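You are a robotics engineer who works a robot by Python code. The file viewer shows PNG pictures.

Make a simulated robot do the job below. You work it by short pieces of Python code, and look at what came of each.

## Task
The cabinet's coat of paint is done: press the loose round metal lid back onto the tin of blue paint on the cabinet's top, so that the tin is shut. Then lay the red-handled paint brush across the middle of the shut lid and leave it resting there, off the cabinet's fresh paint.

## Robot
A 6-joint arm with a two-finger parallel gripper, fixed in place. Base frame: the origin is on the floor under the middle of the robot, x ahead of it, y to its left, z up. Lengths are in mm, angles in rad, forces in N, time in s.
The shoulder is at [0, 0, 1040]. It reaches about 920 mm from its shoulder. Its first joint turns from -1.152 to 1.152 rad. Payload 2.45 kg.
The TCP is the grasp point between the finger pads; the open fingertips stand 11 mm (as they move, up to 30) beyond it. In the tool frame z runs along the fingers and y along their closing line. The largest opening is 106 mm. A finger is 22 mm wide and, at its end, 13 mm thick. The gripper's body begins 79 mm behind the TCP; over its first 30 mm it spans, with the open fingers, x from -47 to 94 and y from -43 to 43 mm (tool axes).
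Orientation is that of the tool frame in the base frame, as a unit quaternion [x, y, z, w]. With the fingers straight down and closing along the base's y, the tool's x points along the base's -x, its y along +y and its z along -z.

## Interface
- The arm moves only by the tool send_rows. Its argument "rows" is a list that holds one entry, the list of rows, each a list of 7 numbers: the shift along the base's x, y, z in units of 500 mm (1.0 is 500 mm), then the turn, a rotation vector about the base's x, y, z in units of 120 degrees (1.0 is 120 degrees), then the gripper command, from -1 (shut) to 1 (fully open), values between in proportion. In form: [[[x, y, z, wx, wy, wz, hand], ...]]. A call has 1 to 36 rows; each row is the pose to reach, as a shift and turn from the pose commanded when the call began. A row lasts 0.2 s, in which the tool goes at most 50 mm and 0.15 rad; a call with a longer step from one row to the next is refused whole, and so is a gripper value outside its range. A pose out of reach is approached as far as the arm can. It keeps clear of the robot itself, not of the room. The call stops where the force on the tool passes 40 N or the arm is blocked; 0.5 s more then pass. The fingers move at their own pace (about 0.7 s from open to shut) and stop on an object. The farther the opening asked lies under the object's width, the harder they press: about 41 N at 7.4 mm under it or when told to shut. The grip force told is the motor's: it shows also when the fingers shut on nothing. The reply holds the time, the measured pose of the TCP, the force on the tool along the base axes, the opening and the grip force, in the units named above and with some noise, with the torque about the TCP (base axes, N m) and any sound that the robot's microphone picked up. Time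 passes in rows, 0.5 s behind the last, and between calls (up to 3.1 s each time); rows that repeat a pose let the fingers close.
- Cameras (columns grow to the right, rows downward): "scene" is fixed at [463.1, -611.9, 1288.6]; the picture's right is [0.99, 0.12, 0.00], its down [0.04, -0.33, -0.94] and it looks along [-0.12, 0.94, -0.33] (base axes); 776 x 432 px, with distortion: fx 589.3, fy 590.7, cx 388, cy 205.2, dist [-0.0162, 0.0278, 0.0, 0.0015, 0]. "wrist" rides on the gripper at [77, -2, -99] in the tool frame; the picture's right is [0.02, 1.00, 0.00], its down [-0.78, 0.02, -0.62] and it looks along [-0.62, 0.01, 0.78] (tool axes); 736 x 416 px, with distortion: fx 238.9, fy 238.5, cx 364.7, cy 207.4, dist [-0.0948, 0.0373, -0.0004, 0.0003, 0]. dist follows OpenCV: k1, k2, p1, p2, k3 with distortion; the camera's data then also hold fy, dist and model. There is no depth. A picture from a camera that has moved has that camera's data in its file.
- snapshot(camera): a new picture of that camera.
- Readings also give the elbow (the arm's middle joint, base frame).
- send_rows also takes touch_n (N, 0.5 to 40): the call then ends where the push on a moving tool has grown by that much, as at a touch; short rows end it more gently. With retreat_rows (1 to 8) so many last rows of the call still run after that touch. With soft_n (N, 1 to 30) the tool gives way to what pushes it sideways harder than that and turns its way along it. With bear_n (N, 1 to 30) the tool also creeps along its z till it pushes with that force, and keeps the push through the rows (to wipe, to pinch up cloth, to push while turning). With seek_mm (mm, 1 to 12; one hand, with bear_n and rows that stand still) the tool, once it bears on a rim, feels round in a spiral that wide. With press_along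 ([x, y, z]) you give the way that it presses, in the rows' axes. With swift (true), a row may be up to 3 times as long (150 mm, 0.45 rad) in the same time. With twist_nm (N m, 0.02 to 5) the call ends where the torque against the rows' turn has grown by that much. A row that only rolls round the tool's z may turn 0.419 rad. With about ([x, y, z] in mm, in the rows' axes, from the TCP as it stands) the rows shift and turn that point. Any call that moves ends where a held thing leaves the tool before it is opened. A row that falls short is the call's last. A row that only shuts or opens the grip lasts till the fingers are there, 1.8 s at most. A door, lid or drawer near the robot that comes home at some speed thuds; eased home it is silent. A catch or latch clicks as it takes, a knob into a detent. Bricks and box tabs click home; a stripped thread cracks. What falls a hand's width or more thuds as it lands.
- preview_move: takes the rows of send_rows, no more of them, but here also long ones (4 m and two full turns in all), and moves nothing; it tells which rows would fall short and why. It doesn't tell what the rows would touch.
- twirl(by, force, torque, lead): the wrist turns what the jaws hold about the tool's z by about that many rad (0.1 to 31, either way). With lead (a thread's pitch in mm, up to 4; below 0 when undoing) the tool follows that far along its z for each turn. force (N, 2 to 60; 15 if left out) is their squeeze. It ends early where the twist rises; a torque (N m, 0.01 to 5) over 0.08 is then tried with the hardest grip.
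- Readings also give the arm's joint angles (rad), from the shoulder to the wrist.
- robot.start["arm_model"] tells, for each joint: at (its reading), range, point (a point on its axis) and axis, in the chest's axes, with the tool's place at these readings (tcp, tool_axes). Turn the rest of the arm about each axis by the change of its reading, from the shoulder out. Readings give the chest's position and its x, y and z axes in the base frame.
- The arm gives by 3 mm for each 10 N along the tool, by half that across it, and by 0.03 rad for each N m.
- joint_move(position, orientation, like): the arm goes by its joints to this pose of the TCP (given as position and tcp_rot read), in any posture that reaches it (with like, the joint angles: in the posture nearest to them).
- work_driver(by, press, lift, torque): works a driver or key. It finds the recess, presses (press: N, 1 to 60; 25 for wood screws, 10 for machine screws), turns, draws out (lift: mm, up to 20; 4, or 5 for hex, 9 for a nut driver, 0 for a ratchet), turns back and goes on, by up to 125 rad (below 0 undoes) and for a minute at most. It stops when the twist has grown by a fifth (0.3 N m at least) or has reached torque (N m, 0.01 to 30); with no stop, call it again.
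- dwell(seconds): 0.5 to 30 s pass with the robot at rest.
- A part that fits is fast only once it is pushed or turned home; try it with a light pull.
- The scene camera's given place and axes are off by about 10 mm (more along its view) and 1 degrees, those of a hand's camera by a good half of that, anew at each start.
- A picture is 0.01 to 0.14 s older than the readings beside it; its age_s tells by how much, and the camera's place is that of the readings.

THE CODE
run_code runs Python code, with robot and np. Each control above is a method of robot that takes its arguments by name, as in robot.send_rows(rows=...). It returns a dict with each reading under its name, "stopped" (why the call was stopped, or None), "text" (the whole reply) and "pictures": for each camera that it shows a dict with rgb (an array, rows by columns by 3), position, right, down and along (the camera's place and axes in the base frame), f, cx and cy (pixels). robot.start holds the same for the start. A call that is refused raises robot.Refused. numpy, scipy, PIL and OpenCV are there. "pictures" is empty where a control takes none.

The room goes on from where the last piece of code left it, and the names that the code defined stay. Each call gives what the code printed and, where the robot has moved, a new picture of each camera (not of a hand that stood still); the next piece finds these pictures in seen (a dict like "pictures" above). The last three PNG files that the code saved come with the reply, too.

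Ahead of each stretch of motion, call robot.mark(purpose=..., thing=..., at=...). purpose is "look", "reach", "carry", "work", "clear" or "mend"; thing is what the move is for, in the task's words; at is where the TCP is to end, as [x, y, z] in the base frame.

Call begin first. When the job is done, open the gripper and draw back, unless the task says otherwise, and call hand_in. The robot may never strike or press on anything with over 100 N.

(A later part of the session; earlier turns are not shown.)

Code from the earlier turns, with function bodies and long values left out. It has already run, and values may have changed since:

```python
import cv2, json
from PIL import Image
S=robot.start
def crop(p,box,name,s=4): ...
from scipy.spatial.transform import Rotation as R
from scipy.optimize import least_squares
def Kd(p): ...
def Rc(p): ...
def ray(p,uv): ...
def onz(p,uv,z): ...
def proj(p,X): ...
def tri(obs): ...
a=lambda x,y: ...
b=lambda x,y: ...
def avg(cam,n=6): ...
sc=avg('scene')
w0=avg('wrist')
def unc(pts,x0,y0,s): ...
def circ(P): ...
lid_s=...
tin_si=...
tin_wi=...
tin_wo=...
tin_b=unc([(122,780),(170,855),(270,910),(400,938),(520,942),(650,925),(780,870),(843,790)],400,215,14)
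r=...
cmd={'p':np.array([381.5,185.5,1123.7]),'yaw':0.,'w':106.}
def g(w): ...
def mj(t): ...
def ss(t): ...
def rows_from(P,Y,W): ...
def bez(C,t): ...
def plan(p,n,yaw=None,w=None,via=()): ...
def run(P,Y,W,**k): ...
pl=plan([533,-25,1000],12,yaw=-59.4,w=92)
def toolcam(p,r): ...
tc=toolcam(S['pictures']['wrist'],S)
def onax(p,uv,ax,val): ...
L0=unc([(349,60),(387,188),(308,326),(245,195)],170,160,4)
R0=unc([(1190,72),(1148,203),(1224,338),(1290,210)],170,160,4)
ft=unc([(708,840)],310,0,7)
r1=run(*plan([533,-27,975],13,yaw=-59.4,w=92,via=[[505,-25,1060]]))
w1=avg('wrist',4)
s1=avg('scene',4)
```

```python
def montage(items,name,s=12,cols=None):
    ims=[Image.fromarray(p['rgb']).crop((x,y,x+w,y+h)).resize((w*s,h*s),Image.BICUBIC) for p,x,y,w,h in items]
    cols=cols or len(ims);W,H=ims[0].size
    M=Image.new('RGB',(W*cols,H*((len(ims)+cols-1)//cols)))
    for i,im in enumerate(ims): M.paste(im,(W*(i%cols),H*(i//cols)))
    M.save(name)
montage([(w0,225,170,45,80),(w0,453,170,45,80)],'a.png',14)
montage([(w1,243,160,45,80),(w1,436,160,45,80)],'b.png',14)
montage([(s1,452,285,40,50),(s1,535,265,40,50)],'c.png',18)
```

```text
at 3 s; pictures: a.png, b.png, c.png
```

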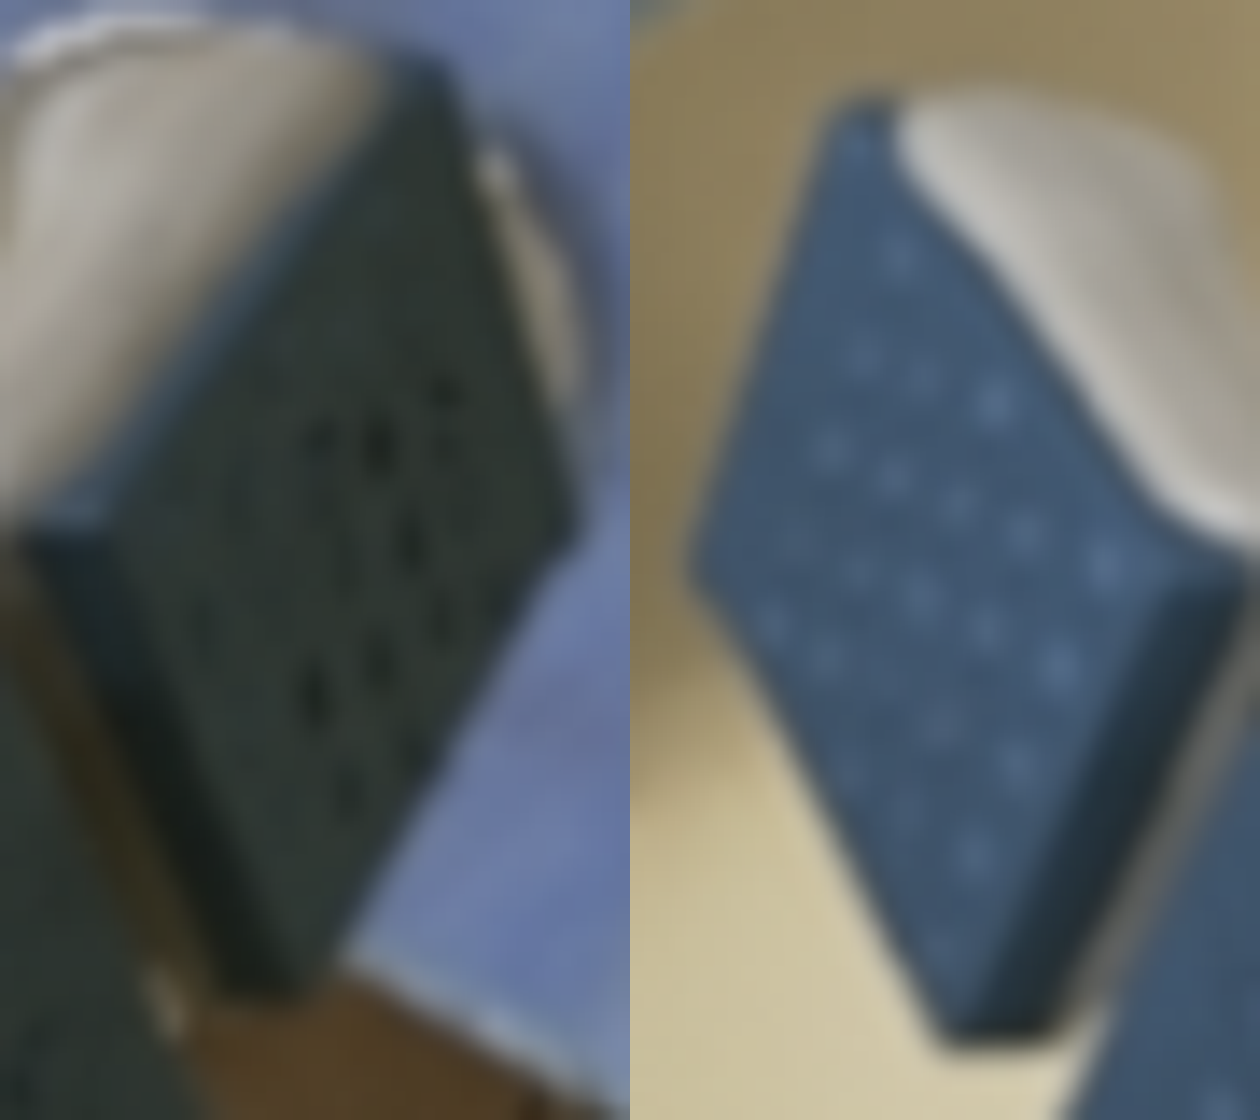

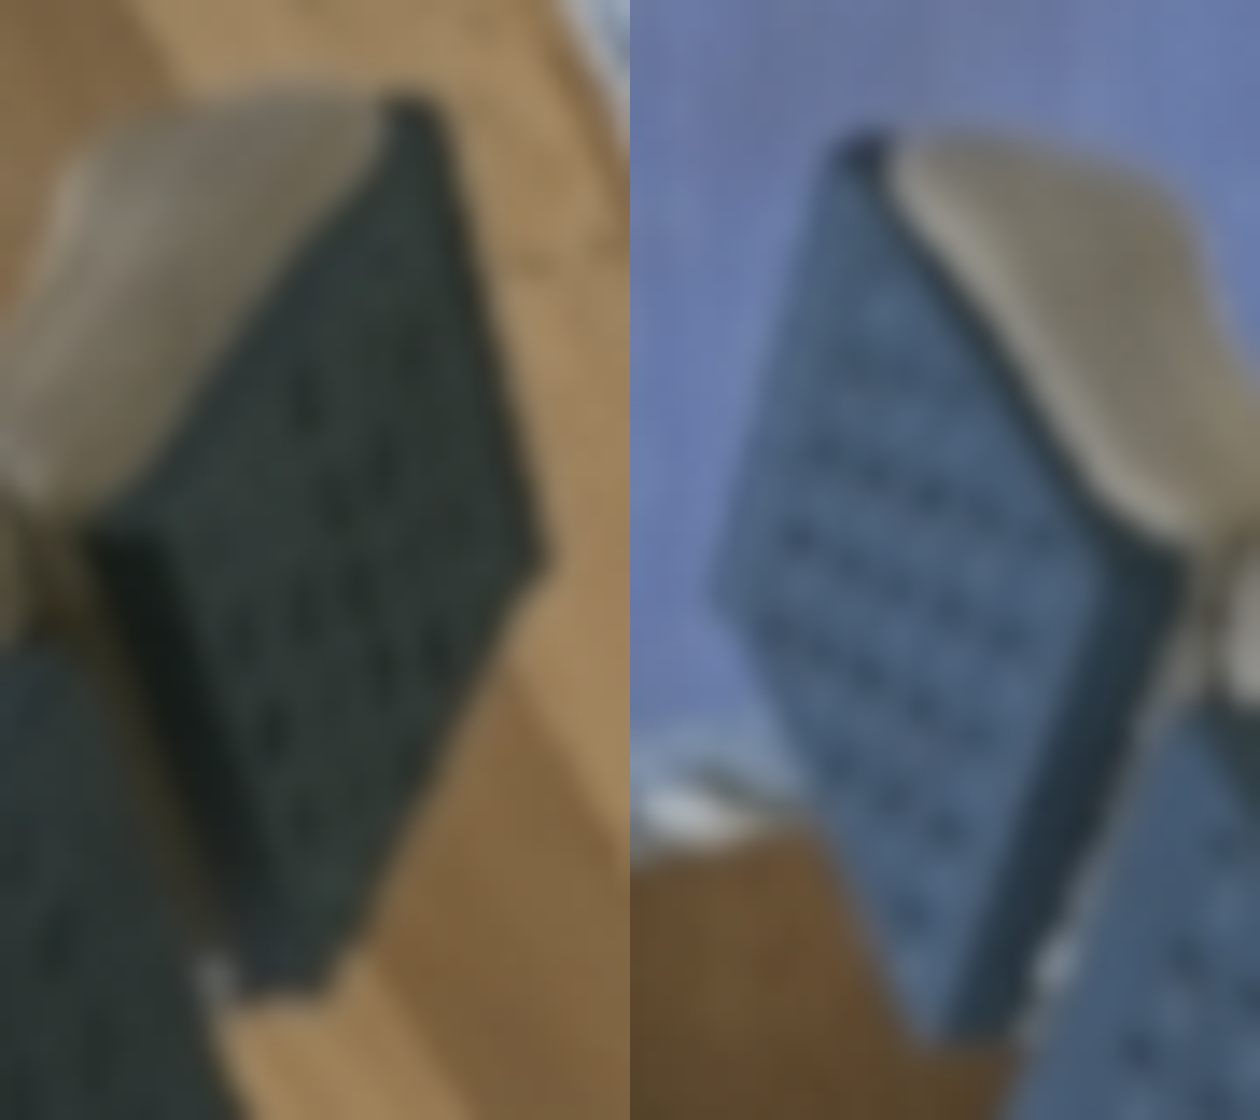

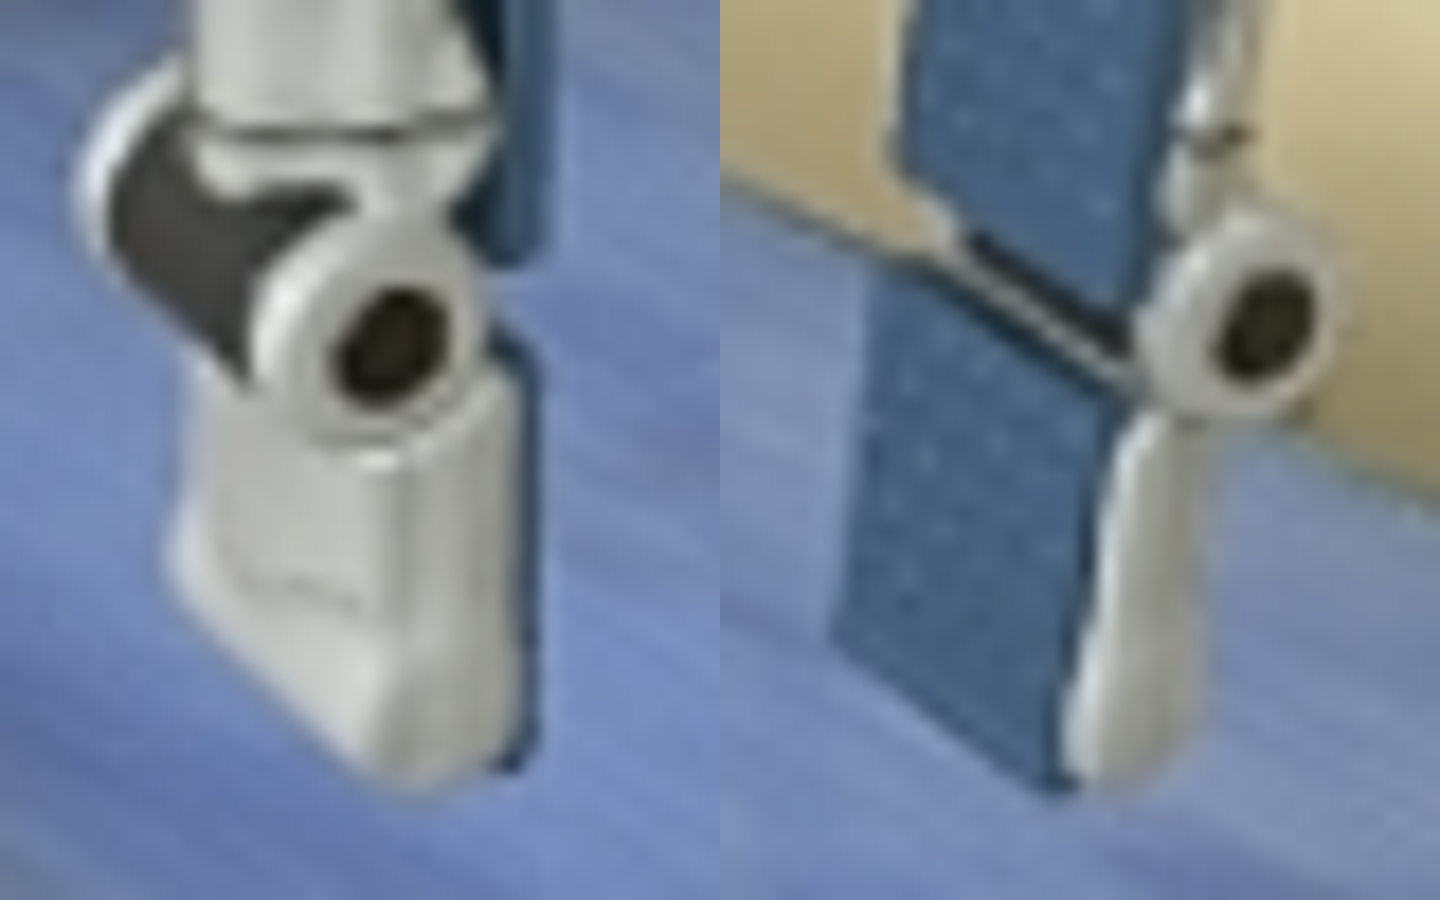

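```python
from scipy import ndimage as ndi
def blob(p,uv,rad=14,thr=None):
    x,y=int(round(uv[0])),int(round(uv[1]));s=6
    G=p['rgb'][y-rad:y+rad+1,x-rad:x+rad+1].astype(np.float32).mean(2)
    G=cv2.resize(G,None,fx=s,fy=s,interpolation=cv2.INTER_CUBIC);c=G.shape[0]//2
    thr=thr or G[c-4:c+4,c-4:c+4].mean()+28
    lab,n=ndi.label(G<thr);m=lab==lab[c,c];cy,cx=ndi.center_of_mass(m)
    return unc([(cx,cy)],x-rad,y-rad,s)[0],m.sum()/s/s
for p,l in[(w0,[(201,209),(521,215),(142,275),(575,283)]),(w1,[(225,199),(498,203),(179,258),(541,263)]),(s1,[(473.3,303.7),(564.7,282.5),(474,276),(568,256)])]:
    print([blob(p,u,20 if p is not s1 else 6) for u in l])
def edges(p,pts,chan,sign=-1,n=60,span=2.5,keep=None):
    e=cv2.fitEllipse(np.array(pts,np.float32));(cx,cy),(A,B),an=e;an=np.radians(an)
    I=chan(p['rgb'].astype(float));out=[]
    Rm=np.array([[np.cos(an),-np.sin(an)],[np.sin(an),np.cos(an)]])
    for t in np.linspace(0,2*np.pi,n,endpoint=False):
        q=Rm@[A/2*np.cos(t),B/2*np.sin(t)]+[cx,cy];nn=Rm@[np.cos(t)/A,np.sin(t)/B];nn/=np.linalg.norm(nn)
        if keep and not keep(q): continue
        s=np.arange(-span,span+.01,.1);v=ndi.map_coordinates(I,[q[1]+s*nn[1],q[0]+s*nn[0]],order=3)
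        d=sign*np.gradient(ndi.gaussian_filter1d(v,3));k=d.argmax()
        if 1<k<len(s)-2: out.append(q+s[k]*nn)
    return np.array(out)
def overlay(p,sets,box,name,s=10):
    im=np.array(Image.fromarray(p['rgb']).crop(box).resize(((box[2]-box[0])*s,(box[3]-box[1])*s),Image.BICUBIC))
    for pts,col in zip(sets,[(255,0,0),(0,255,0),(255,255,0),(255,0,255),(0,255,255)]):
        for q in (np.array(pts)-box[:2]+.5)*s-.5: cv2.circle(im,(int(round(q[0])),int(round(q[1]))),2,col,-1)
    Image.fromarray(im).save(name)
red=lambda I:I[...,0]
lid_s2=edges(sc,lid_s,red)
lid_w1=edges(w1,unc([(634,520),(690,385),(840,325),(975,385),(1028,510),(975,645),(830,703),(690,655)],170,0,4),lambda I:I[...,0]-.6*I[...,2])
tin_si2=edges(sc,tin_si,red,1,span=1.5);tin_wi2=edges(w0,tin_wi,red,1,span=2)
overlay(sc,[lid_s2,tin_si2],(400,215,560,400),'a.png',7);overlay(w1,[lid_w1],(320,72,436,184),'b.png',8)
montage([(sc,298,290,20,20),(sc,454,232,20,20),(sc,704,350,20,20),(w0,165,184,20,20),(w0,465,147,20,20),(w0,297,260,20,20),(w1,313,228,20,20),(w0,322,0,20,20)],'c.png',18,4)
```

```text
[(array([200.3, 209.7]), np.float64(140.66666666666666)), (array([521.6, 214.6]), np.float64(139.72222222222223)), (array([141.9, 276.3]), np.float64(402.52777777777777)), (array([576.1, 282. ]), np.float64(368.5))]
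[(array([224.6, 199.1]), np.float64(129.22222222222223)), (array([498.2, 203.5]), np.float64(136.11111111111111)), (array([178.2, 258. ]), np.float64(317.47222222222223)), (array([541.4, 263. ]), np.float64(320.11111111111114))]
[(array([473.3, 303.8]), np.float64(27.027777777777775)), (array([564.8, 282.8]), np.float64(20.97222222222222)), (array([474. , 276.3]), np.float64(27.805555555555557)), (array([568.4, 256.4]), np.float64(23.11111111111111))]
at 3 s; pictures: a.png, b.png, c.png
```

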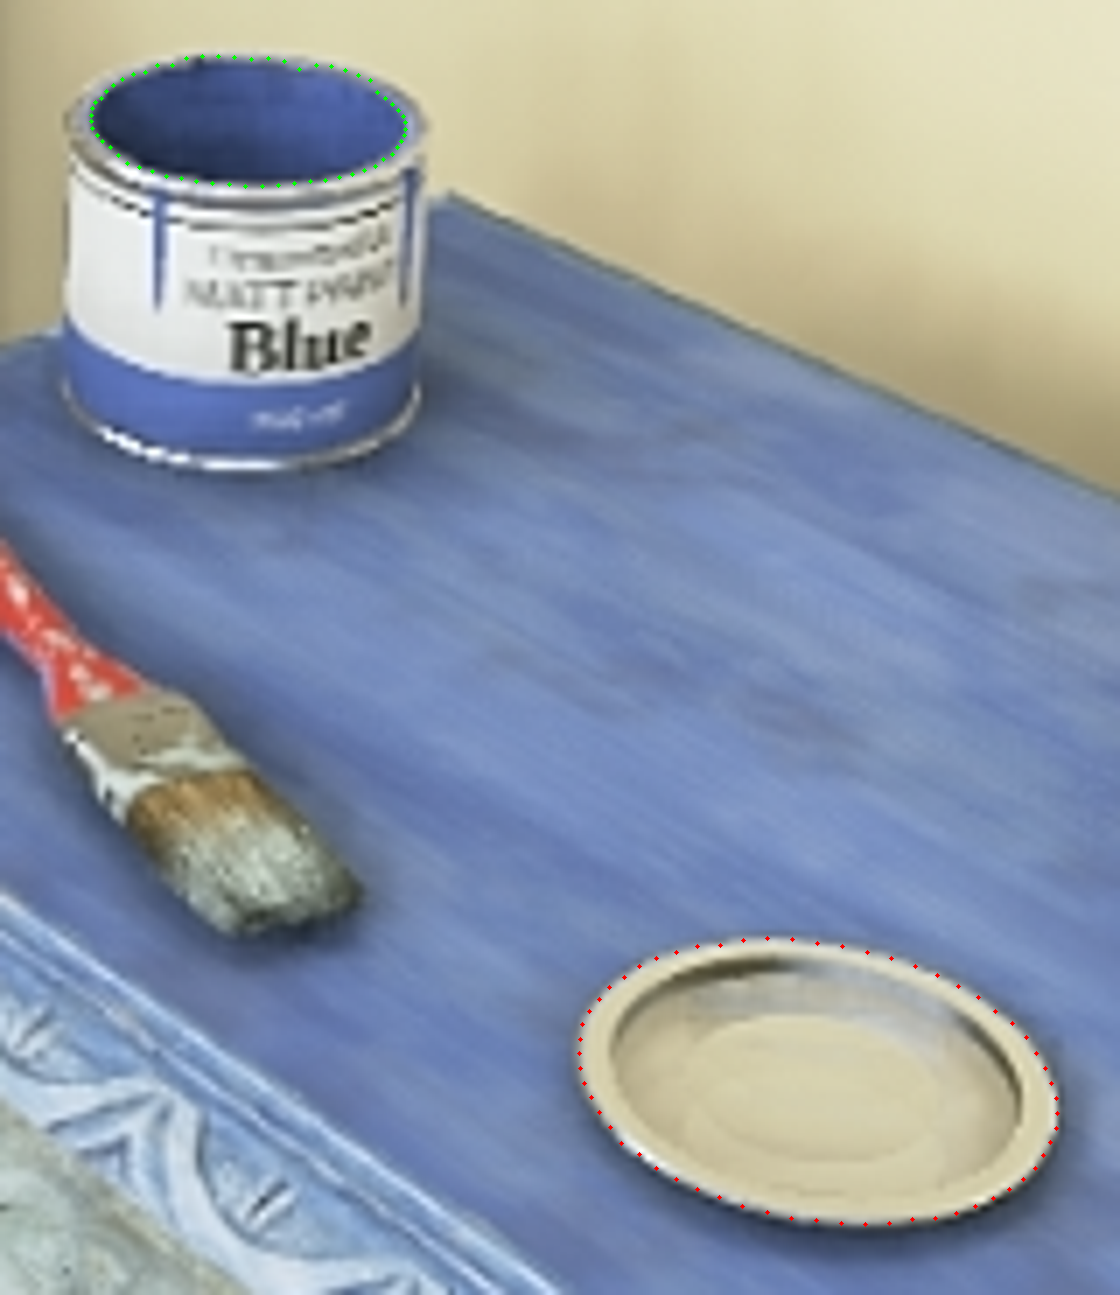

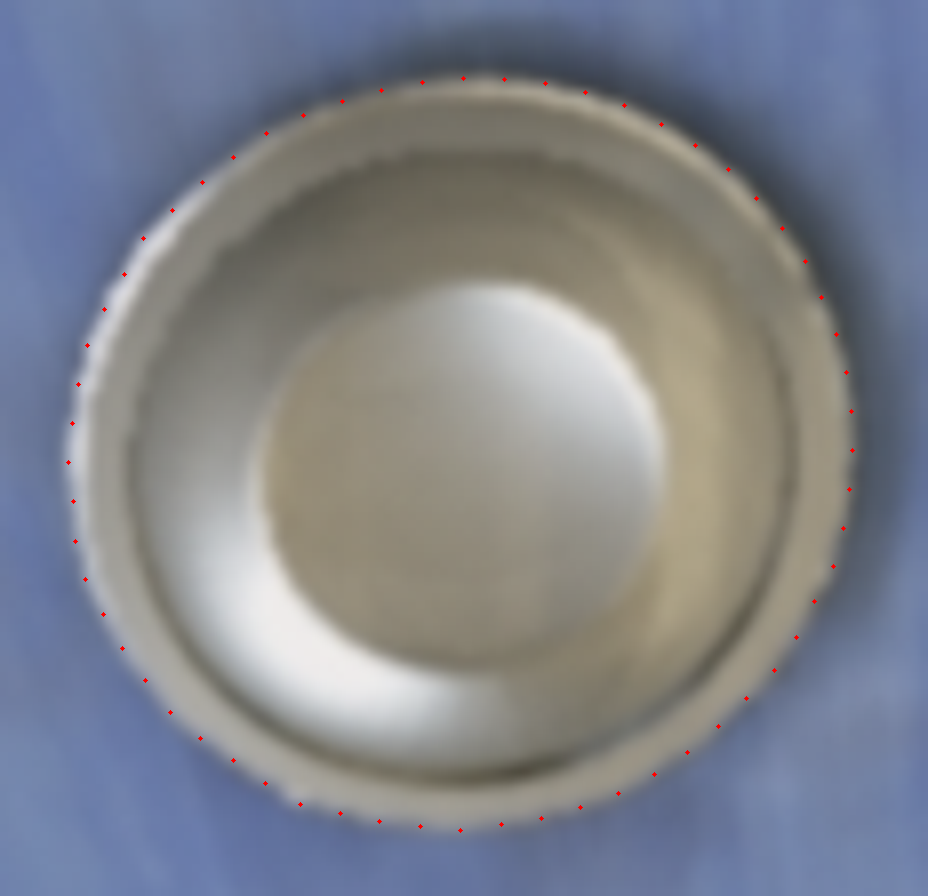

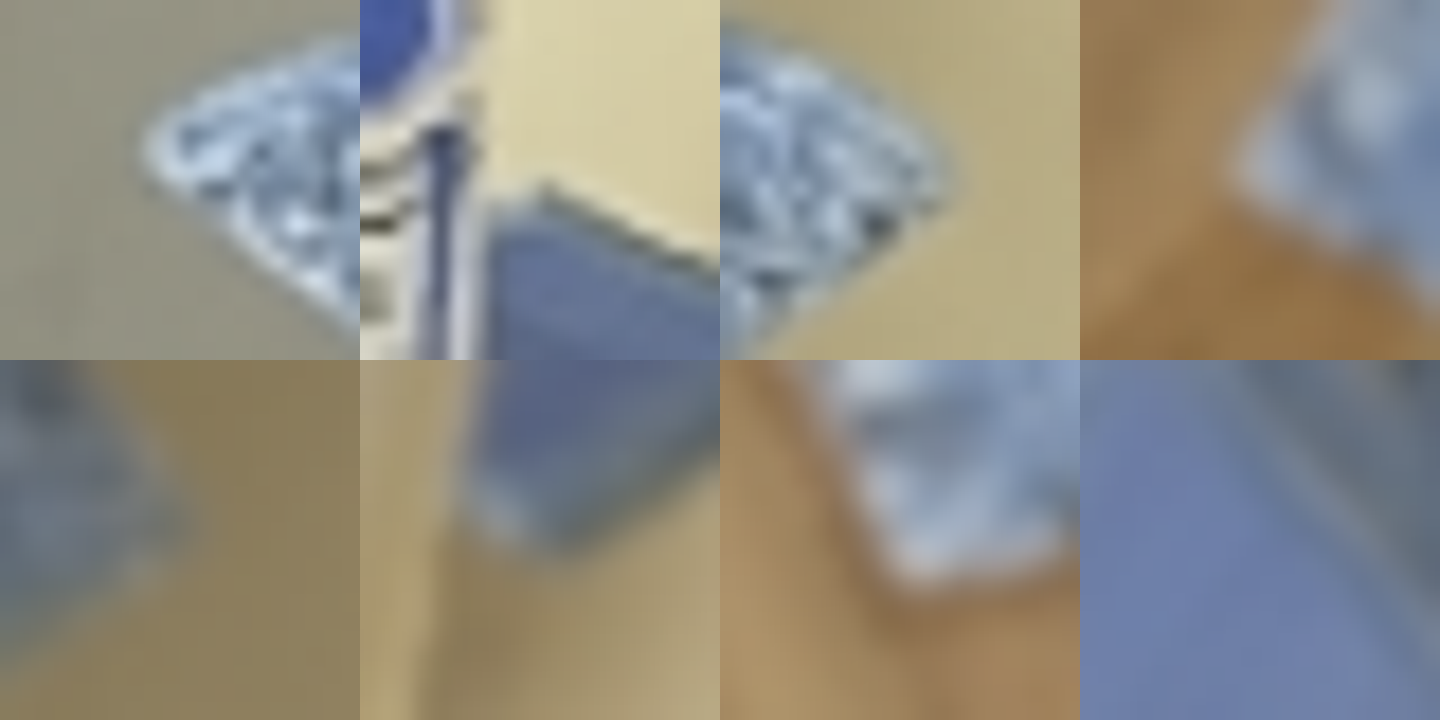

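```python
Rm0=Rc(tc); tm0=np.array([77,-2,-99.])
def frame(r,w,cmdp):
    Rt=R.from_quat(r['tcp_rot']).as_matrix()
    Rt2=Rc(w)@Rm0.T
    p2=np.array(w['position'])-Rt2@tm0
    print('reading',r['position'],'from cam',p2,'cmd',cmdp,'drot mrad',R.from_matrix(Rt.T@Rt2).as_rotvec()*1e3)
    return dict(R=R.from_matrix([Rt,Rt2]).mean().as_matrix(),p=(np.array(r['position'])+p2+cmdp)/3,w=r['grip_width'])
F={0:frame(S,w0,np.array([381.9,185.3,1123.8])),1:frame(r1,w1,cmd['p'])}
P0={'wr':([0,0,0],.012),'wt':([0,0,0],5),'sr':([0,0,0],.017),'st':([0,0,0],12),'hw':([10.5],.7),'L':([29],5),'dd':([12,12,-32],10),'dm':([13,14,-62],10),'dy':([0],.4),
 'zt0':([11],.5),'zt1':([16],10),'lid':([536,-29,892,38.5],100),'tin':([429,225,950,34.5],100),'tinro':([40],10),'ztop':([885],100),'cFR':([610,-140,870],200),'cBR':([785,52,870],200),'cBL':([475,366,875],200)}
def hand(P,i): return F[i]['R']@R.from_rotvec(P['hr%d'%i]).as_matrix(),F[i]['p']+P['ht%d'%i]
def mk(base,Rw,pos): return dict(base,position=pos,right=Rw[:,0],down=Rw[:,1],along=Rw[:,2])
def cam(P,c):
    if c=='s': return mk(sc,R.from_rotvec(P['sr']).as_matrix()@Rc(sc),sc['position']+P['st'])
    Rt,pt=hand(P,c) if c!='t' else (np.eye(3),np.zeros(3))
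    return mk(w0,Rt@R.from_rotvec(P['wr']).as_matrix()@Rm0,pt+Rt@(tm0+P['wt']))
def fpt(P,i,kind,sx,sy):
    h=F[i]['w']/2+P['dy'][0]+(P['dw%d'%i][0] if 'dw%d'%i in P else 0);z=P['zt%d'%i][0]
    if kind=='tip': q=[sx*P['hw'][0],sy*h,z]
    elif kind=='base': q=[sx*P['hw'][0],sy*h,z-P['L'][0]]
    else: d=P[kind];q=[sx*d[0],sy*(h+d[1]),z+d[2]]
    Rt,pt=hand(P,i);return pt+Rt@q
FO=[]
def addpad(i,sy,pts):
    for (k,sx),uv in zip([('tip',1),('tip',-1),('base',-1),('base',1)],pts): FO.append((i,i,k,sx,sy,uv,.7))
addpad(0,-1,unc([(447,62),(585,530),(305,1005),(105,530)],225,170,14))
addpad(0,1,unc([(835-630,97),(682-630,572),(945-630,1055),(1172-630,578)],453,170,14))
addpad(1,-1,unc([(442,95),(556,565),(322,1000),(160,538)],243,160,14))
addpad(1,1,unc([(832-630,135),(703-630,597),(928-630,1050),(1108-630,560)],436,160,14))
def adddiscs(i,c,p,l):
    for (k,sy),u in zip([('dd',-1),('dd',1),('dm',-1),('dm',1)],l):
        if u is None: continue
        uv,ar=blob(p,u,6 if c=='s' else 20);print(k,sy,uv,round(ar))
        FO.append((c,i,k,-1 if c=='s' else 1,sy,uv,.25 if c=='s' else .4))
adddiscs(0,0,w0,[(201,209),(521,215),(142,275),(575,283)]);adddiscs(1,1,w1,[(225,199),(498,203),(179,258),(541,263)]);adddiscs(1,'s',s1,[(473.3,303.7),(564.7,282.5),(474,276),(568,256)])
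FO+=[('s',1,'tip',1,1,unc([(828-720,645)],535,265,18)[0],.5),('s',1,'tip',-1,1,unc([(1045-720,800)],535,265,18)[0],.5),('s',1,'base',1,1,unc([(872-720,265)],535,265,18)[0],.6),('s',1,'tip',-1,-1,unc([(535,772)],452,285,18)[0],.6),('s',0,'tip',-1,1,unc([(708,840)],310,0,7)[0],.6)]
PO=[('s','cBR',unc([(957-720,200)],704,350,18)[0],1.),(0,'cBR',unc([(560-360,580-360)],297,260,18)[0],1.),(0,'cFR',unc([(1222-1080,180)],165,184,18)[0],.8),(1,'cFR',unc([(905-720,598-360)],313,228,18)[0],.8)]
lidc=lambda P:P['lid'];tinc=lambda P:P['tin']
CO=[('s',lidc,lid_s2,.8),(1,lidc,lid_w1,.8),('s',tinc,tin_si2,1.2),(0,tinc,tin_wi2,1.2),(0,lambda P:[*P['tin'][:3],P['tinro'][0]],tin_wo,.8),('s',lambda P:[*P['tin'][:2],P['ztop'][0],P['tinro'][0]],tin_b,.6)]
def cres(cm,C,uv):
    X=onz(cm,uv,C[2]);d=X[:,:2]-C[:2];n=np.linalg.norm(d,axis=1);u=d/n[:,None]
    Y=np.c_[C[:2]+u*C[3],X[:,2]];p1=proj(cm,Y);t=proj(cm,Y+np.c_[-u[:,1],u[:,0],0*n]*.1)-p1;t/=np.linalg.norm(t,axis=1)[:,None]
    e=uv-p1;return e[:,0]*t[:,1]-e[:,1]*t[:,0]
EX=[]
def solve(show=True):
    for i in F:
        P0.setdefault('hr%d'%i,([0,0,0],.002));P0.setdefault('ht%d'%i,([0,0,0],.5))
    ks=list(P0);sz=np.cumsum([0]+[len(P0[k][0]) for k in ks]);x0=np.concatenate([np.array(P0[k][0],float) for k in ks]);sg=np.concatenate([np.ones(len(P0[k][0]))*P0[k][1] for k in ks])
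    un=lambda x:{k:x[sz[j]:sz[j+1]] for j,k in enumerate(ks)}
    def parts(x):
        P=un(x);C={c:cam(P,c) for c in ['s',*F]}
        return [(x-x0)/sg,np.concatenate([(proj(C[c],fpt(P,i,k,sx,sy))[0]-uv)/s for c,i,k,sx,sy,uv,s in FO]),np.concatenate([(proj(C[c],P[k])[0]-uv)/s for c,k,uv,s in PO]),*[cres(C[c],np.array(f(P)),uv)/s for c,f,uv,s in CO],*[np.atleast_1d(e(P)) for e in EX]]
    o=least_squares(lambda x:np.concatenate(parts(x)),x0,x_scale=np.minimum(sg,2),loss='soft_l1',f_scale=2)
    sd=un(np.sqrt(np.diag(np.linalg.inv(o.jac.T@o.jac))));P=un(o.x)
    print([round(float(np.sqrt(np.mean(q**2))),2) for q in parts(o.x)])
    for k in ks:
        m=1e3 if k[:2] in('wr','sr','hr') else 1
        if show and k[:2]!='hr': print(k,P[k]*m,'+-',sd[k]*m)
    return P
P=solve()
```

```text
reading [380.9, 185.9, 1123.7] from cam [ 382.5  185.2 1123.7] cmd [ 381.9  185.3 1123.8] drot mrad [-0.  0. -0.]
reading [534.2, -27.4, 974.0] from cam [534.3 -28.  975.1] cmd [533. -27. 975.] drot mrad [-3.   0.1 -1.4]
dd -1 [200.3 209.7] 141
dd 1 [521.6 214.6] 140
dm -1 [141.9 276.3] 403
dm 1 [576.1 282. ] 368
dd -1 [224.6 199.1] 129
dd 1 [498.2 203.5] 136
dm -1 [178.2 258. ] 317
dm 1 [541.4 263. ] 320
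dd -1 [473.3 303.8] 27
dd 1 [564.8 282.8] 21
dm -1 [474.  276.3] 28
dm 1 [568.4 256.4] 23
[0.38, 0.87, 0.13, 0.2, 0.34, 0.36, 0.38, 0.47, 0.48]
wr [-0.3  2.1  1.2] +- [2.2 3.7 2.4]
wt [-6.   2.2  6.8] +- [0.5 0.4 0.8]
sr [-14.3  -3.4   7.2] +- [3.1 2.9 3.5]
st [8.5 0.1 6.2] +- [3.  2.8 3. ]
hw [10.6] +- [0.1]
L [27.6] +- [0.3]
dd [ 11.5  11.9 -30.8] +- [0.4 0.3 0.5]
dm [ 11.3  12.7 -62.8] +- [0.4 0.4 0.5]
dy [0.6] +- [0.3]
zt0 [10.9] +- [0.5]
zt1 [18.2] +- [0.5]
lid [543.7 -21.4 880.7  39. ] +- [0.6 0.6 1.  0.2]
tin [433.8 226.9 942.   34.4] +- [0.8 0.8 1.1 0.2]
tinro [40.6] +- [0.4]
ztop [877.1] +- [1.3]
cFR [ 567.6 -179.9  857.5] +- [2.9 6.5 6.6]
cBR [794.9  55.2 861.1] +- [2.4 2.6 2.3]
cBL [475. 366. 875.] +- [200. 200. 200.]
ht0 [ 0.1 -0.   0. ] +- [0.5 0.5 0.5]
ht1 [-0.1  0.  -0. ] +- [0.5 0.5 0.5]
at 3 s; pictures: none, as the robot has not moved
```

```python
robot.mark(purpose='reach',thing='loose round metal lid',at=[543.5,-21.4,901])
r2=run(*plan([543.3,-21.2,909],6,w=86,via=[[543.3,-21.2,945]]))
w2=avg('wrist',4);s2=avg('scene',4)
F[2]=frame(r2,w2,cmd['p']);P0['zt2']=([20.5],5)
crop(w2,(190,90,540,300),'a.png',4)
crop(s2,(450,290,590,410),'b.png',9)
```

```text
t: 4.8
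position: [544.6, -21.4, 908.6]
tcp_rot: [0.495, 0.869, 0.001, 0.001]
force: [-0.4, 0.4, -0.1]
wrist_torque: [0.03, 0.02, -0.04]
grip_width: 85.9
grip_force: 0.0
joint angles: [0.042, 0.684, 0.0, 2.107, 0.002, 1.567, 0.997]
elbow: [196.5, -7.9, 1281.8]
joints allow a turn about the tool's z of: [1.92, -4.014]
chest position: [0.1, -1.7, 1040.0]
chest axes: [[1.0, 0.0, 0.0], [0.0, 1.0, 0.0], [0.0, 0.0, 1.0]]
reading [544.6, -21.4, 908.6] from cam [546.  -24.1 909.8] cmd [543.3 -21.2 909. ] drot mrad [-1.9 -0.9  0.9]
at 5 s; pictures: scene, wrist, a.png, b.png
```

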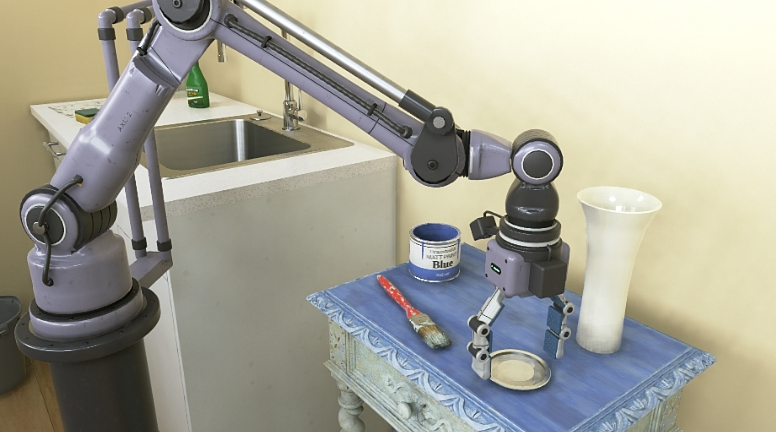

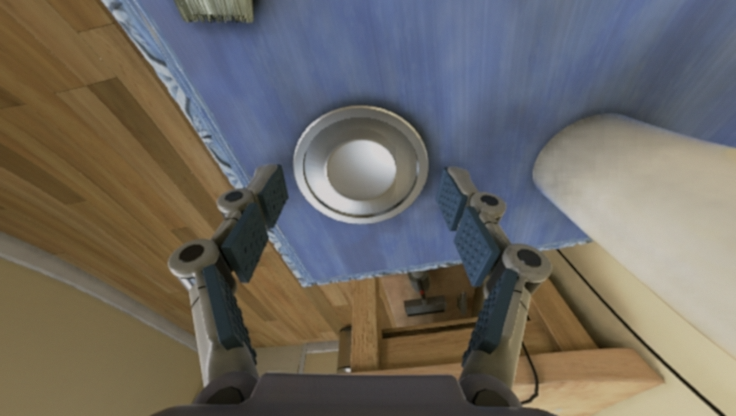

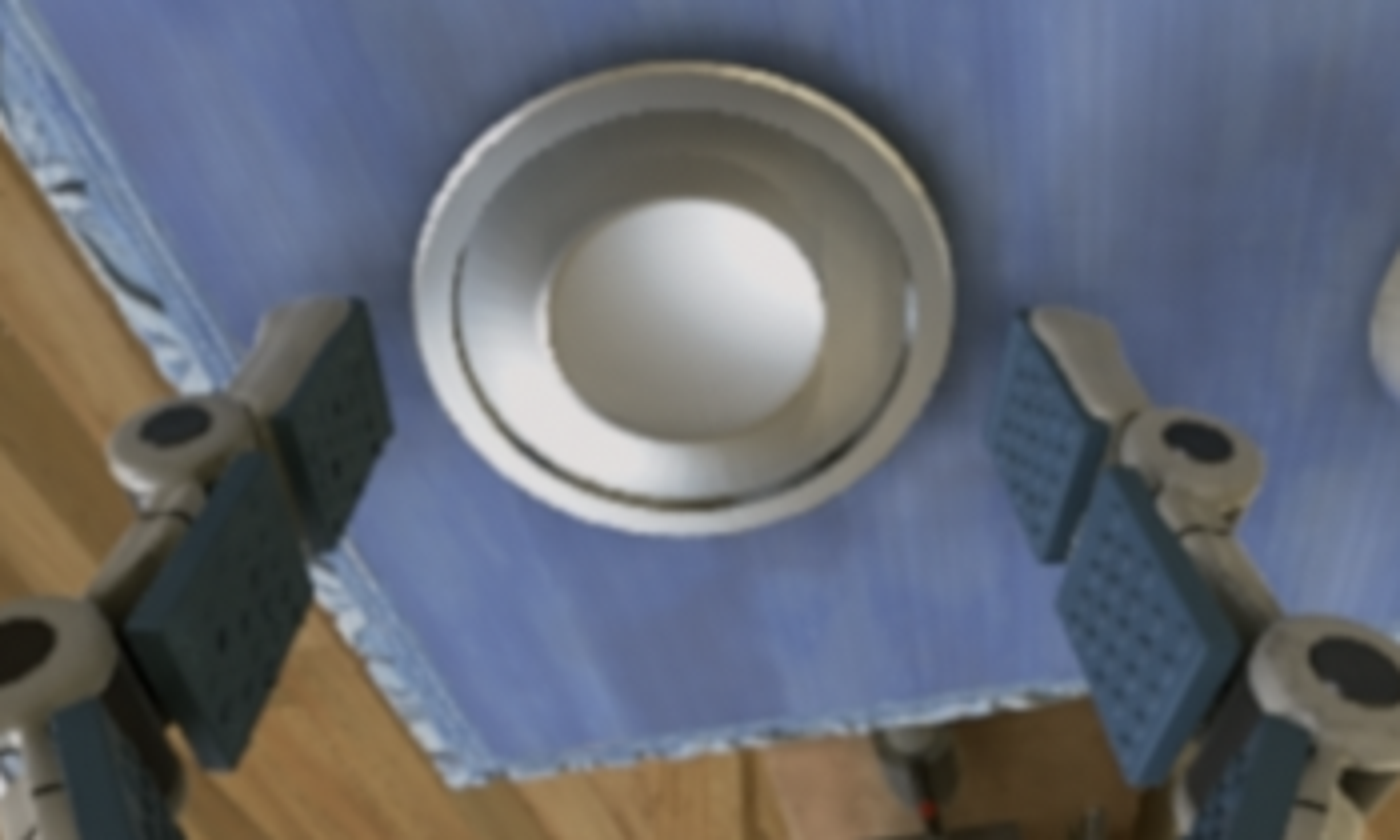

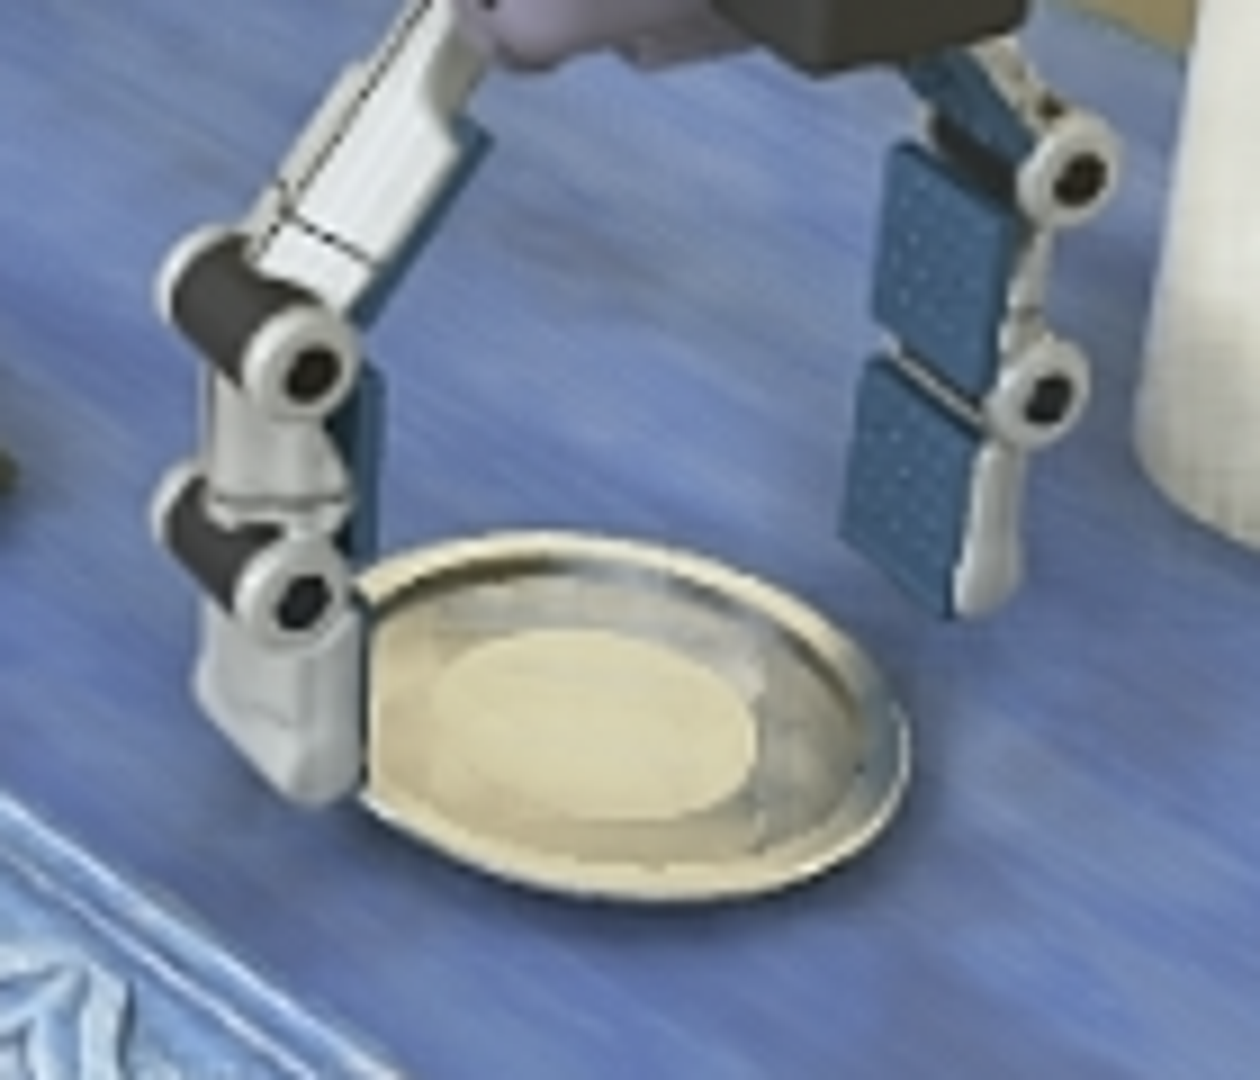

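```python
F[2]['p']=(np.array(r2['position'])+cmd['p'])/2;F[1]['p']=(np.array(r1['position'])+[533,-27,975])/2
adddiscs(2,2,w2,[(233.5,196),(489.5,200),(191,253),(529,258)])
adddiscs(2,'s',s2,unc([(305,603),(1047,400),(312,375),(1080,178)],450,290,9))
lid_w2=edges(w2,unc([(413,290),(485,135),(680,60),(880,135),(955,300),(880,460),(680,537),(490,462)],190,90,4),lambda I:I[...,0]-.6*I[...,2],span=3)
CO.append((2,lidc,lid_w2,.8))
PO.append((2,'cFR',unc([(449,790)],190,90,4)[0],.8))
FO+=[('s',2,'tip',1,1,unc([(836,533)],450,290,9)[0],.5),('s',2,'tip',-1,1,unc([(945,620)],450,290,9)[0],.5)]
P=solve()
def intool(P,i,X): Rt,pt=hand(P,i);return (np.array(X)-pt)@Rt
print('lid in tool',intool(P,2,P['lid'][:3]))
# rectified table texture at several heights
def rect(cm,rgb,z,x0,y0,n,m,s=1.):
    X,Y=np.meshgrid(x0+np.arange(n)*s,y0+(m-1-np.arange(m))*s);uv=proj(cm,np.c_[X.ravel(),Y.ravel(),np.full(X.size,z)]).astype(np.float32).reshape(m,n,2)
    return cv2.remap(rgb,uv[...,0],uv[...,1],cv2.INTER_CUBIC)
Image.fromarray(np.hstack([rect(cam(P,c),p['rgb'],876,420,-180,500,560,.5) for c,p in[('s',sc),(1,w1),(2,w2)]])).save('a.png')
```

```text
dd -1 [233.6 196.1] 145
dd 1 [489.3 200. ] 129
dm -1 [191.1 252.7] 297
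dm 1 [529.1 257.5] 301
dd -1 [483.2 356.5] 24
dd 1 [566. 334.] 18
dm -1 [484.2 331.1] 24
dm 1 [569.6 309.6] 19
[0.44, 0.8, 0.26, 0.2, 0.33, 0.37, 0.37, 0.49, 0.51, 0.28]
wr [-0.6 -2.2  0.8] +- [1.8 2.8 2. ]
wt [-5.4  2.2  6.9] +- [0.4 0.4 0.7]
sr [-12.7  -4.1   4. ] +- [2.7 2.5 2.9]
st [ 5.7 -0.1  4.9] +- [2.5 2.2 2.5]
hw [10.7] +- [0.1]
L [27.5] +- [0.3]
dd [ 11.7  11.9 -30.8] +- [0.3 0.2 0.4]
dm [ 11.6  12.8 -62.8] +- [0.3 0.3 0.4]
dy [0.7] +- [0.2]
zt0 [10.9] +- [0.5]
zt1 [18.2] +- [0.5]
lid [543.2 -21.2 880.6  39. ] +- [0.5 0.4 0.7 0.2]
tin [434.1 226.9 942.3  34.4] +- [0.7 0.8 1.  0.2]
tinro [40.6] +- [0.4]
ztop [877.5] +- [1.1]
cFR [ 565.2 -174.2  864. ] +- [1.5 3.9 3.2]
cBR [794.9  55.  861.3] +- [2.1 2.5 2.1]
cBL [475. 366. 875.] +- [200. 200. 200.]
ht0 [ 0.  -0.1 -0. ] +- [0.5 0.5 0.5]
ht1 [-0.6  0.1 -0.2] +- [0.4 0.4 0.4]
zt2 [20.6] +- [0.5]
ht2 [ 0.6 -0.   0.2] +- [0.4 0.4 0.4]
lid in tool [ 0.8 -1.2 28.4]
at 5 s; pictures: a.png
```

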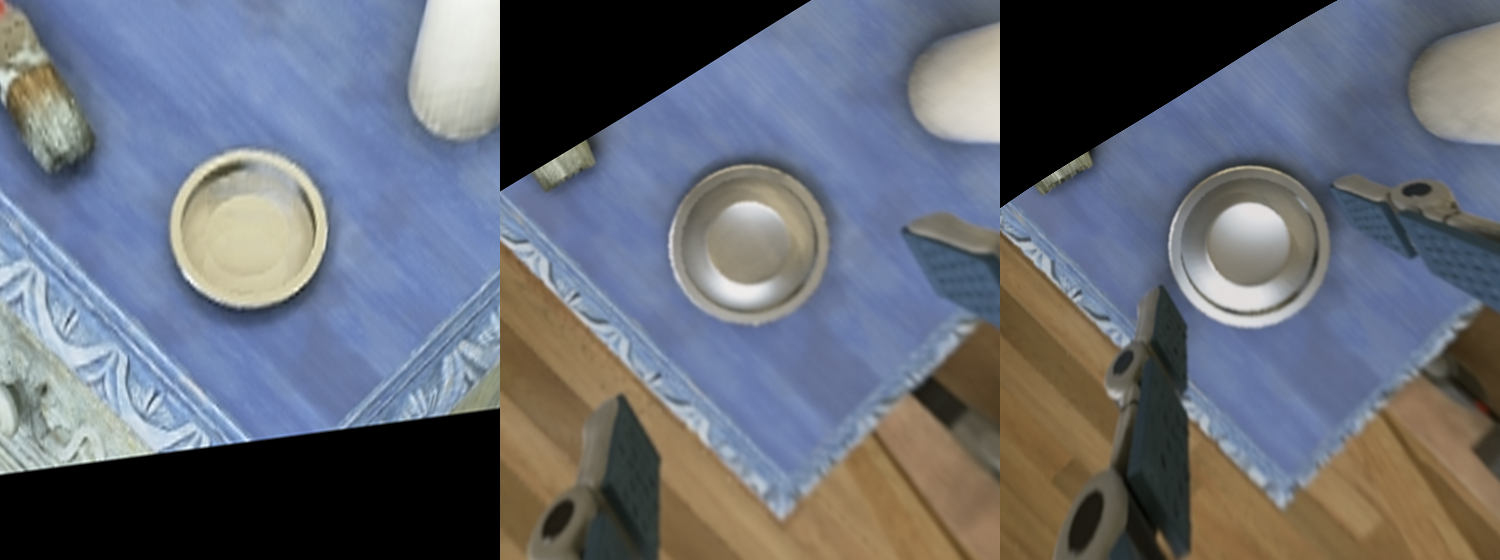

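```python
x0,y0,n,m=440,-130,260,230
X,Y=np.meshgrid(x0+np.arange(n),y0+(m-1-np.arange(m)))
def feat(c,p,z):
    I=rect(cam(P,c),p['rgb'],z,x0,y0,n,m).astype(float)+1
    ok=(I[...,2]>I[...,0]*1.25)&(I[...,2]>125)
    ok=ndi.binary_erosion(ok,iterations=4)
    ok&=np.hypot(X-543,Y+21)>50
    ok&=((X-565)*.71+(Y+174)*.70>32)&(-(X-565)*.706+(Y+174)*.708>32)
    L=np.log(I);f=lambda s:np.dstack([ndi.gaussian_filter(L[...,k]*ok,s)/(ndi.gaussian_filter(ok*1.,s)+1e-6) for k in range(3)])
    return f(1.2)-f(6),ok
for (c1,p1),(c2,p2) in[(('s',s1),(1,w1)),(('s',sc),(2,w2)),((1,w1),(2,w2))]:
    o=[]
    for z in np.arange(868,884,1.):
        A,ma=feat(c1,p1,z);B,mb=feat(c2,p2,z);k=ma&mb;o.append((int(z),round(float(np.corrcoef(A[k].ravel(),B[k].ravel())[0,1]),3)))
    print(c1,c2,o)
inn_s=unc([(432,705),(480,648),(580,628),(690,660),(757,735),(715,800),(620,820),(500,790)],450,290,9)
inn_w=unc([(548,315),(590,230),(690,197),(785,230),(826,315),(785,405),(690,442),(590,405)],190,90,4)
for z in(874,876,878,880): print(z,circ(onz(cam(P,'s'),inn_s,z)),circ(onz(cam(P,2),inn_w,z)))
```

```text
s 1 [(868, -0.171), (869, -0.151), (870, -0.111), (871, -0.043), (872, 0.072), (873, 0.251), (874, 0.493), (875, 0.744), (876, 0.912), (877, 0.918), (878, 0.755), (879, 0.507), (880, 0.256), (881, 0.067), (882, -0.066), (883, -0.144)]
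s 2 [(868, -0.162), (869, -0.179), (870, -0.165), (871, -0.114), (872, -0.021), (873, 0.135), (874, 0.359), (875, 0.615), (876, 0.81), (877, 0.818), (878, 0.641), (879, 0.391), (880, 0.171), (881, 0.013), (882, -0.085), (883, -0.137)]
1 2 [(868, 0.739), (869, 0.763), (870, 0.788), (871, 0.812), (872, 0.832), (873, 0.85), (874, 0.862), (875, 0.871), (876, 0.878), (877, 0.88), (878, 0.878), (879, 0.871), (880, 0.858), (881, 0.835), (882, 0.799), (883, 0.774)]
874 (array([543.7, -15.3]), np.float64(41.2), np.float64(0.25)) (array([545. , -23.1]), np.float64(42.4), np.float64(0.16))
876 (array([543.4, -18.1]), np.float64(41.0), np.float64(0.25)) (array([544.4, -22.1]), np.float64(41.8), np.float64(0.15))
878 (array([543., -21.]), np.float64(40.8), np.float64(0.25)) (array([543.8, -21.1]), np.float64(41.1), np.float64(0.15))
880 (array([542.6, -23.8]), np.float64(40.6), np.float64(0.25)) (array([543.2, -20.1]), np.float64(40.4), np.float64(0.15))
at 5 s; pictures: none, as the robot has not moved
```

```python
Rt,pt=hand(P,2);h=85.9/2+.7;z=P['zt2'][0]
def loop(sy,z):
    c=np.array([[11,sy*h,z],[-11,sy*h,z],[-11,sy*(h+13),z],[11,sy*(h+13),z],[11,sy*h,z]])
    return np.concatenate([np.linspace(c[i],c[i+1],10) for i in range(4)])@Rt.T+pt
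overlay(s2,[proj(cam(P,'s'),np.r_[loop(1,z),loop(-1,z)])],(464,335,574,390),'a.png',14)
overlay(w2,[proj(cam(P,2),np.r_[loop(1,z),loop(-1,z)])],(235,150,485,220),'b.png',6)
```

```text
at 5 s; pictures: a.png, b.png
```

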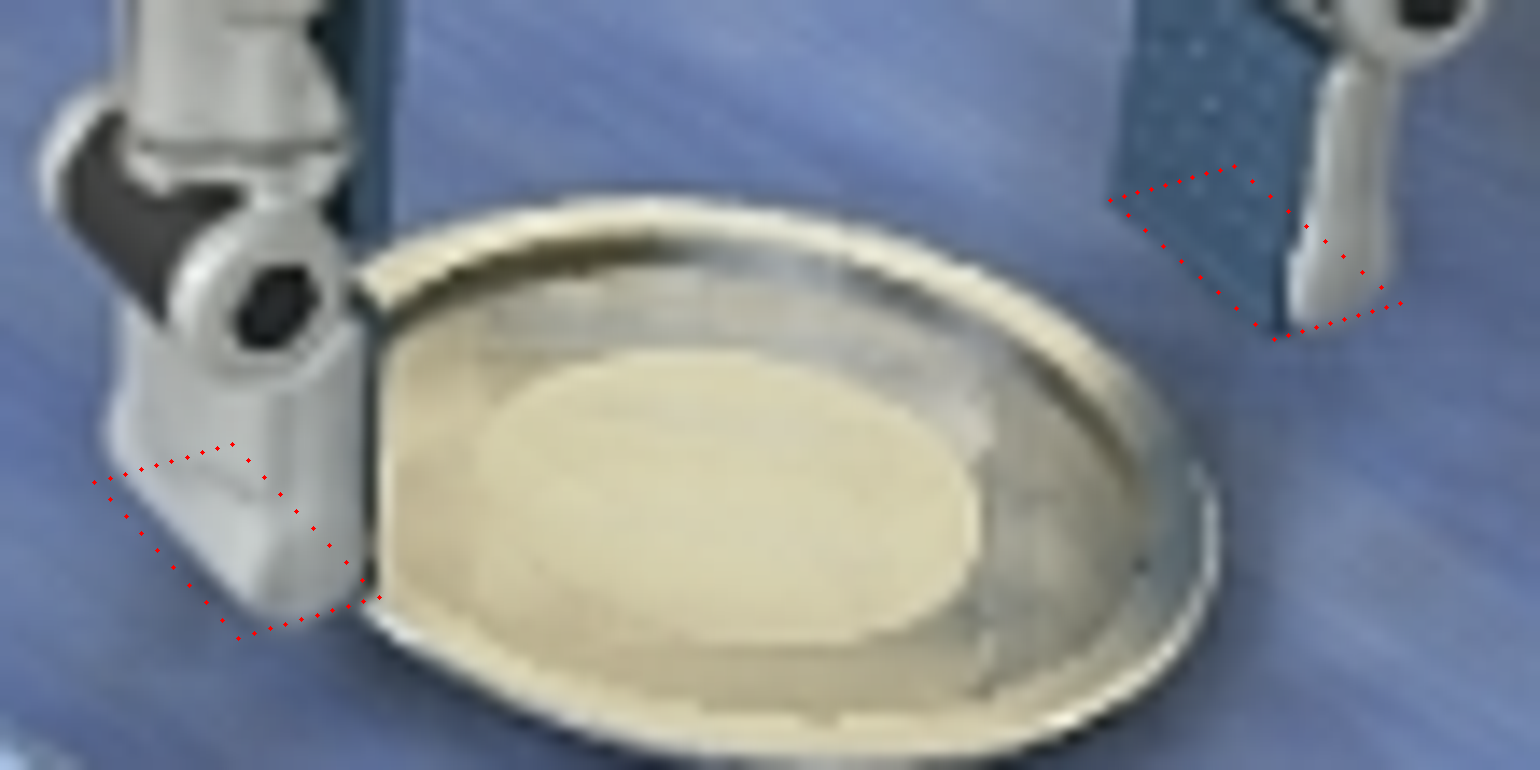

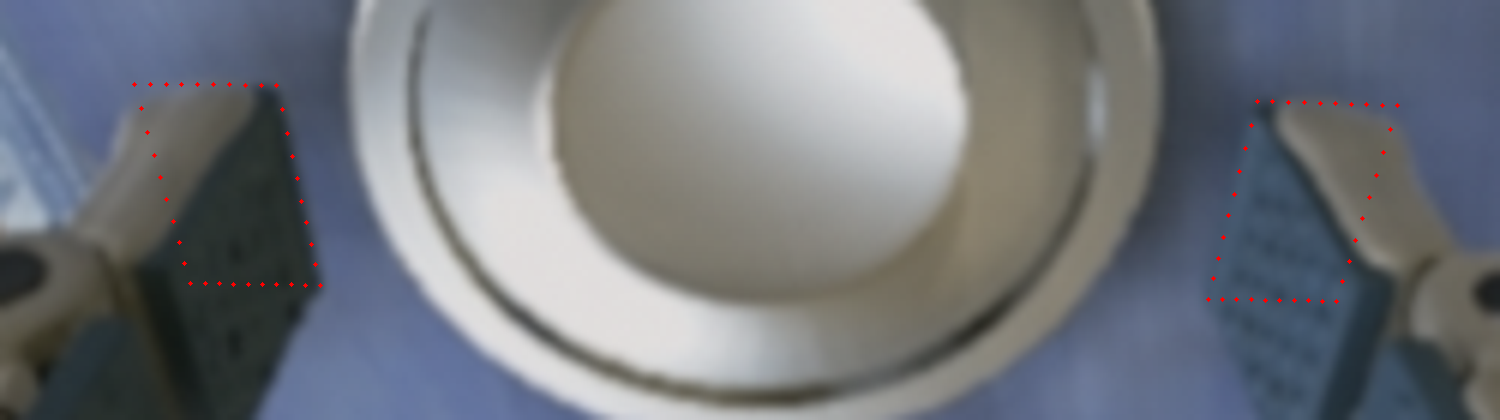

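```python
tg=cmd['p']+[-1.3,0.1,-7.5]
robot.mark(purpose='reach',thing='loose round metal lid',at=tg.tolist())
Pp,Yy,Ww=plan(tg,3)
r3=run(Pp+[tg]*5,Yy+[cmd['yaw']]*5,Ww+[86,80,73.5,73.5,73.5])
w3=avg('wrist',4);s3=avg('scene',4)
crop(w3,(190,90,540,300),'a.png',4)
crop(s3,(450,290,590,410),'b.png',9)
```

```text
t: 6.6
position: [542.3, -20.9, 902.9]
tcp_rot: [0.496, 0.868, 0.003, 0.001]
force: [-0.4, 1.0, 0.3]
mean force: [0.03, -0.1, 0.23]
wrist_torque: [-0.01, 0.0, 0.01]
grip_width: 78.0
grip_force: 16.2
joint angles: [0.04, 0.688, 0.0, 2.131, 0.002, 1.567, 0.998]
elbow: [197.5, -9.7, 1283.3]
joints allow a turn about the tool's z of: [1.92, -4.014]
chest position: [0.1, -1.7, 1040.0]
chest axes: [[1.0, 0.0, 0.0], [0.0, 1.0, 0.0], [0.0, 0.0, 1.0]]
at 7 s; pictures: scene, wrist, a.png, b.png
```

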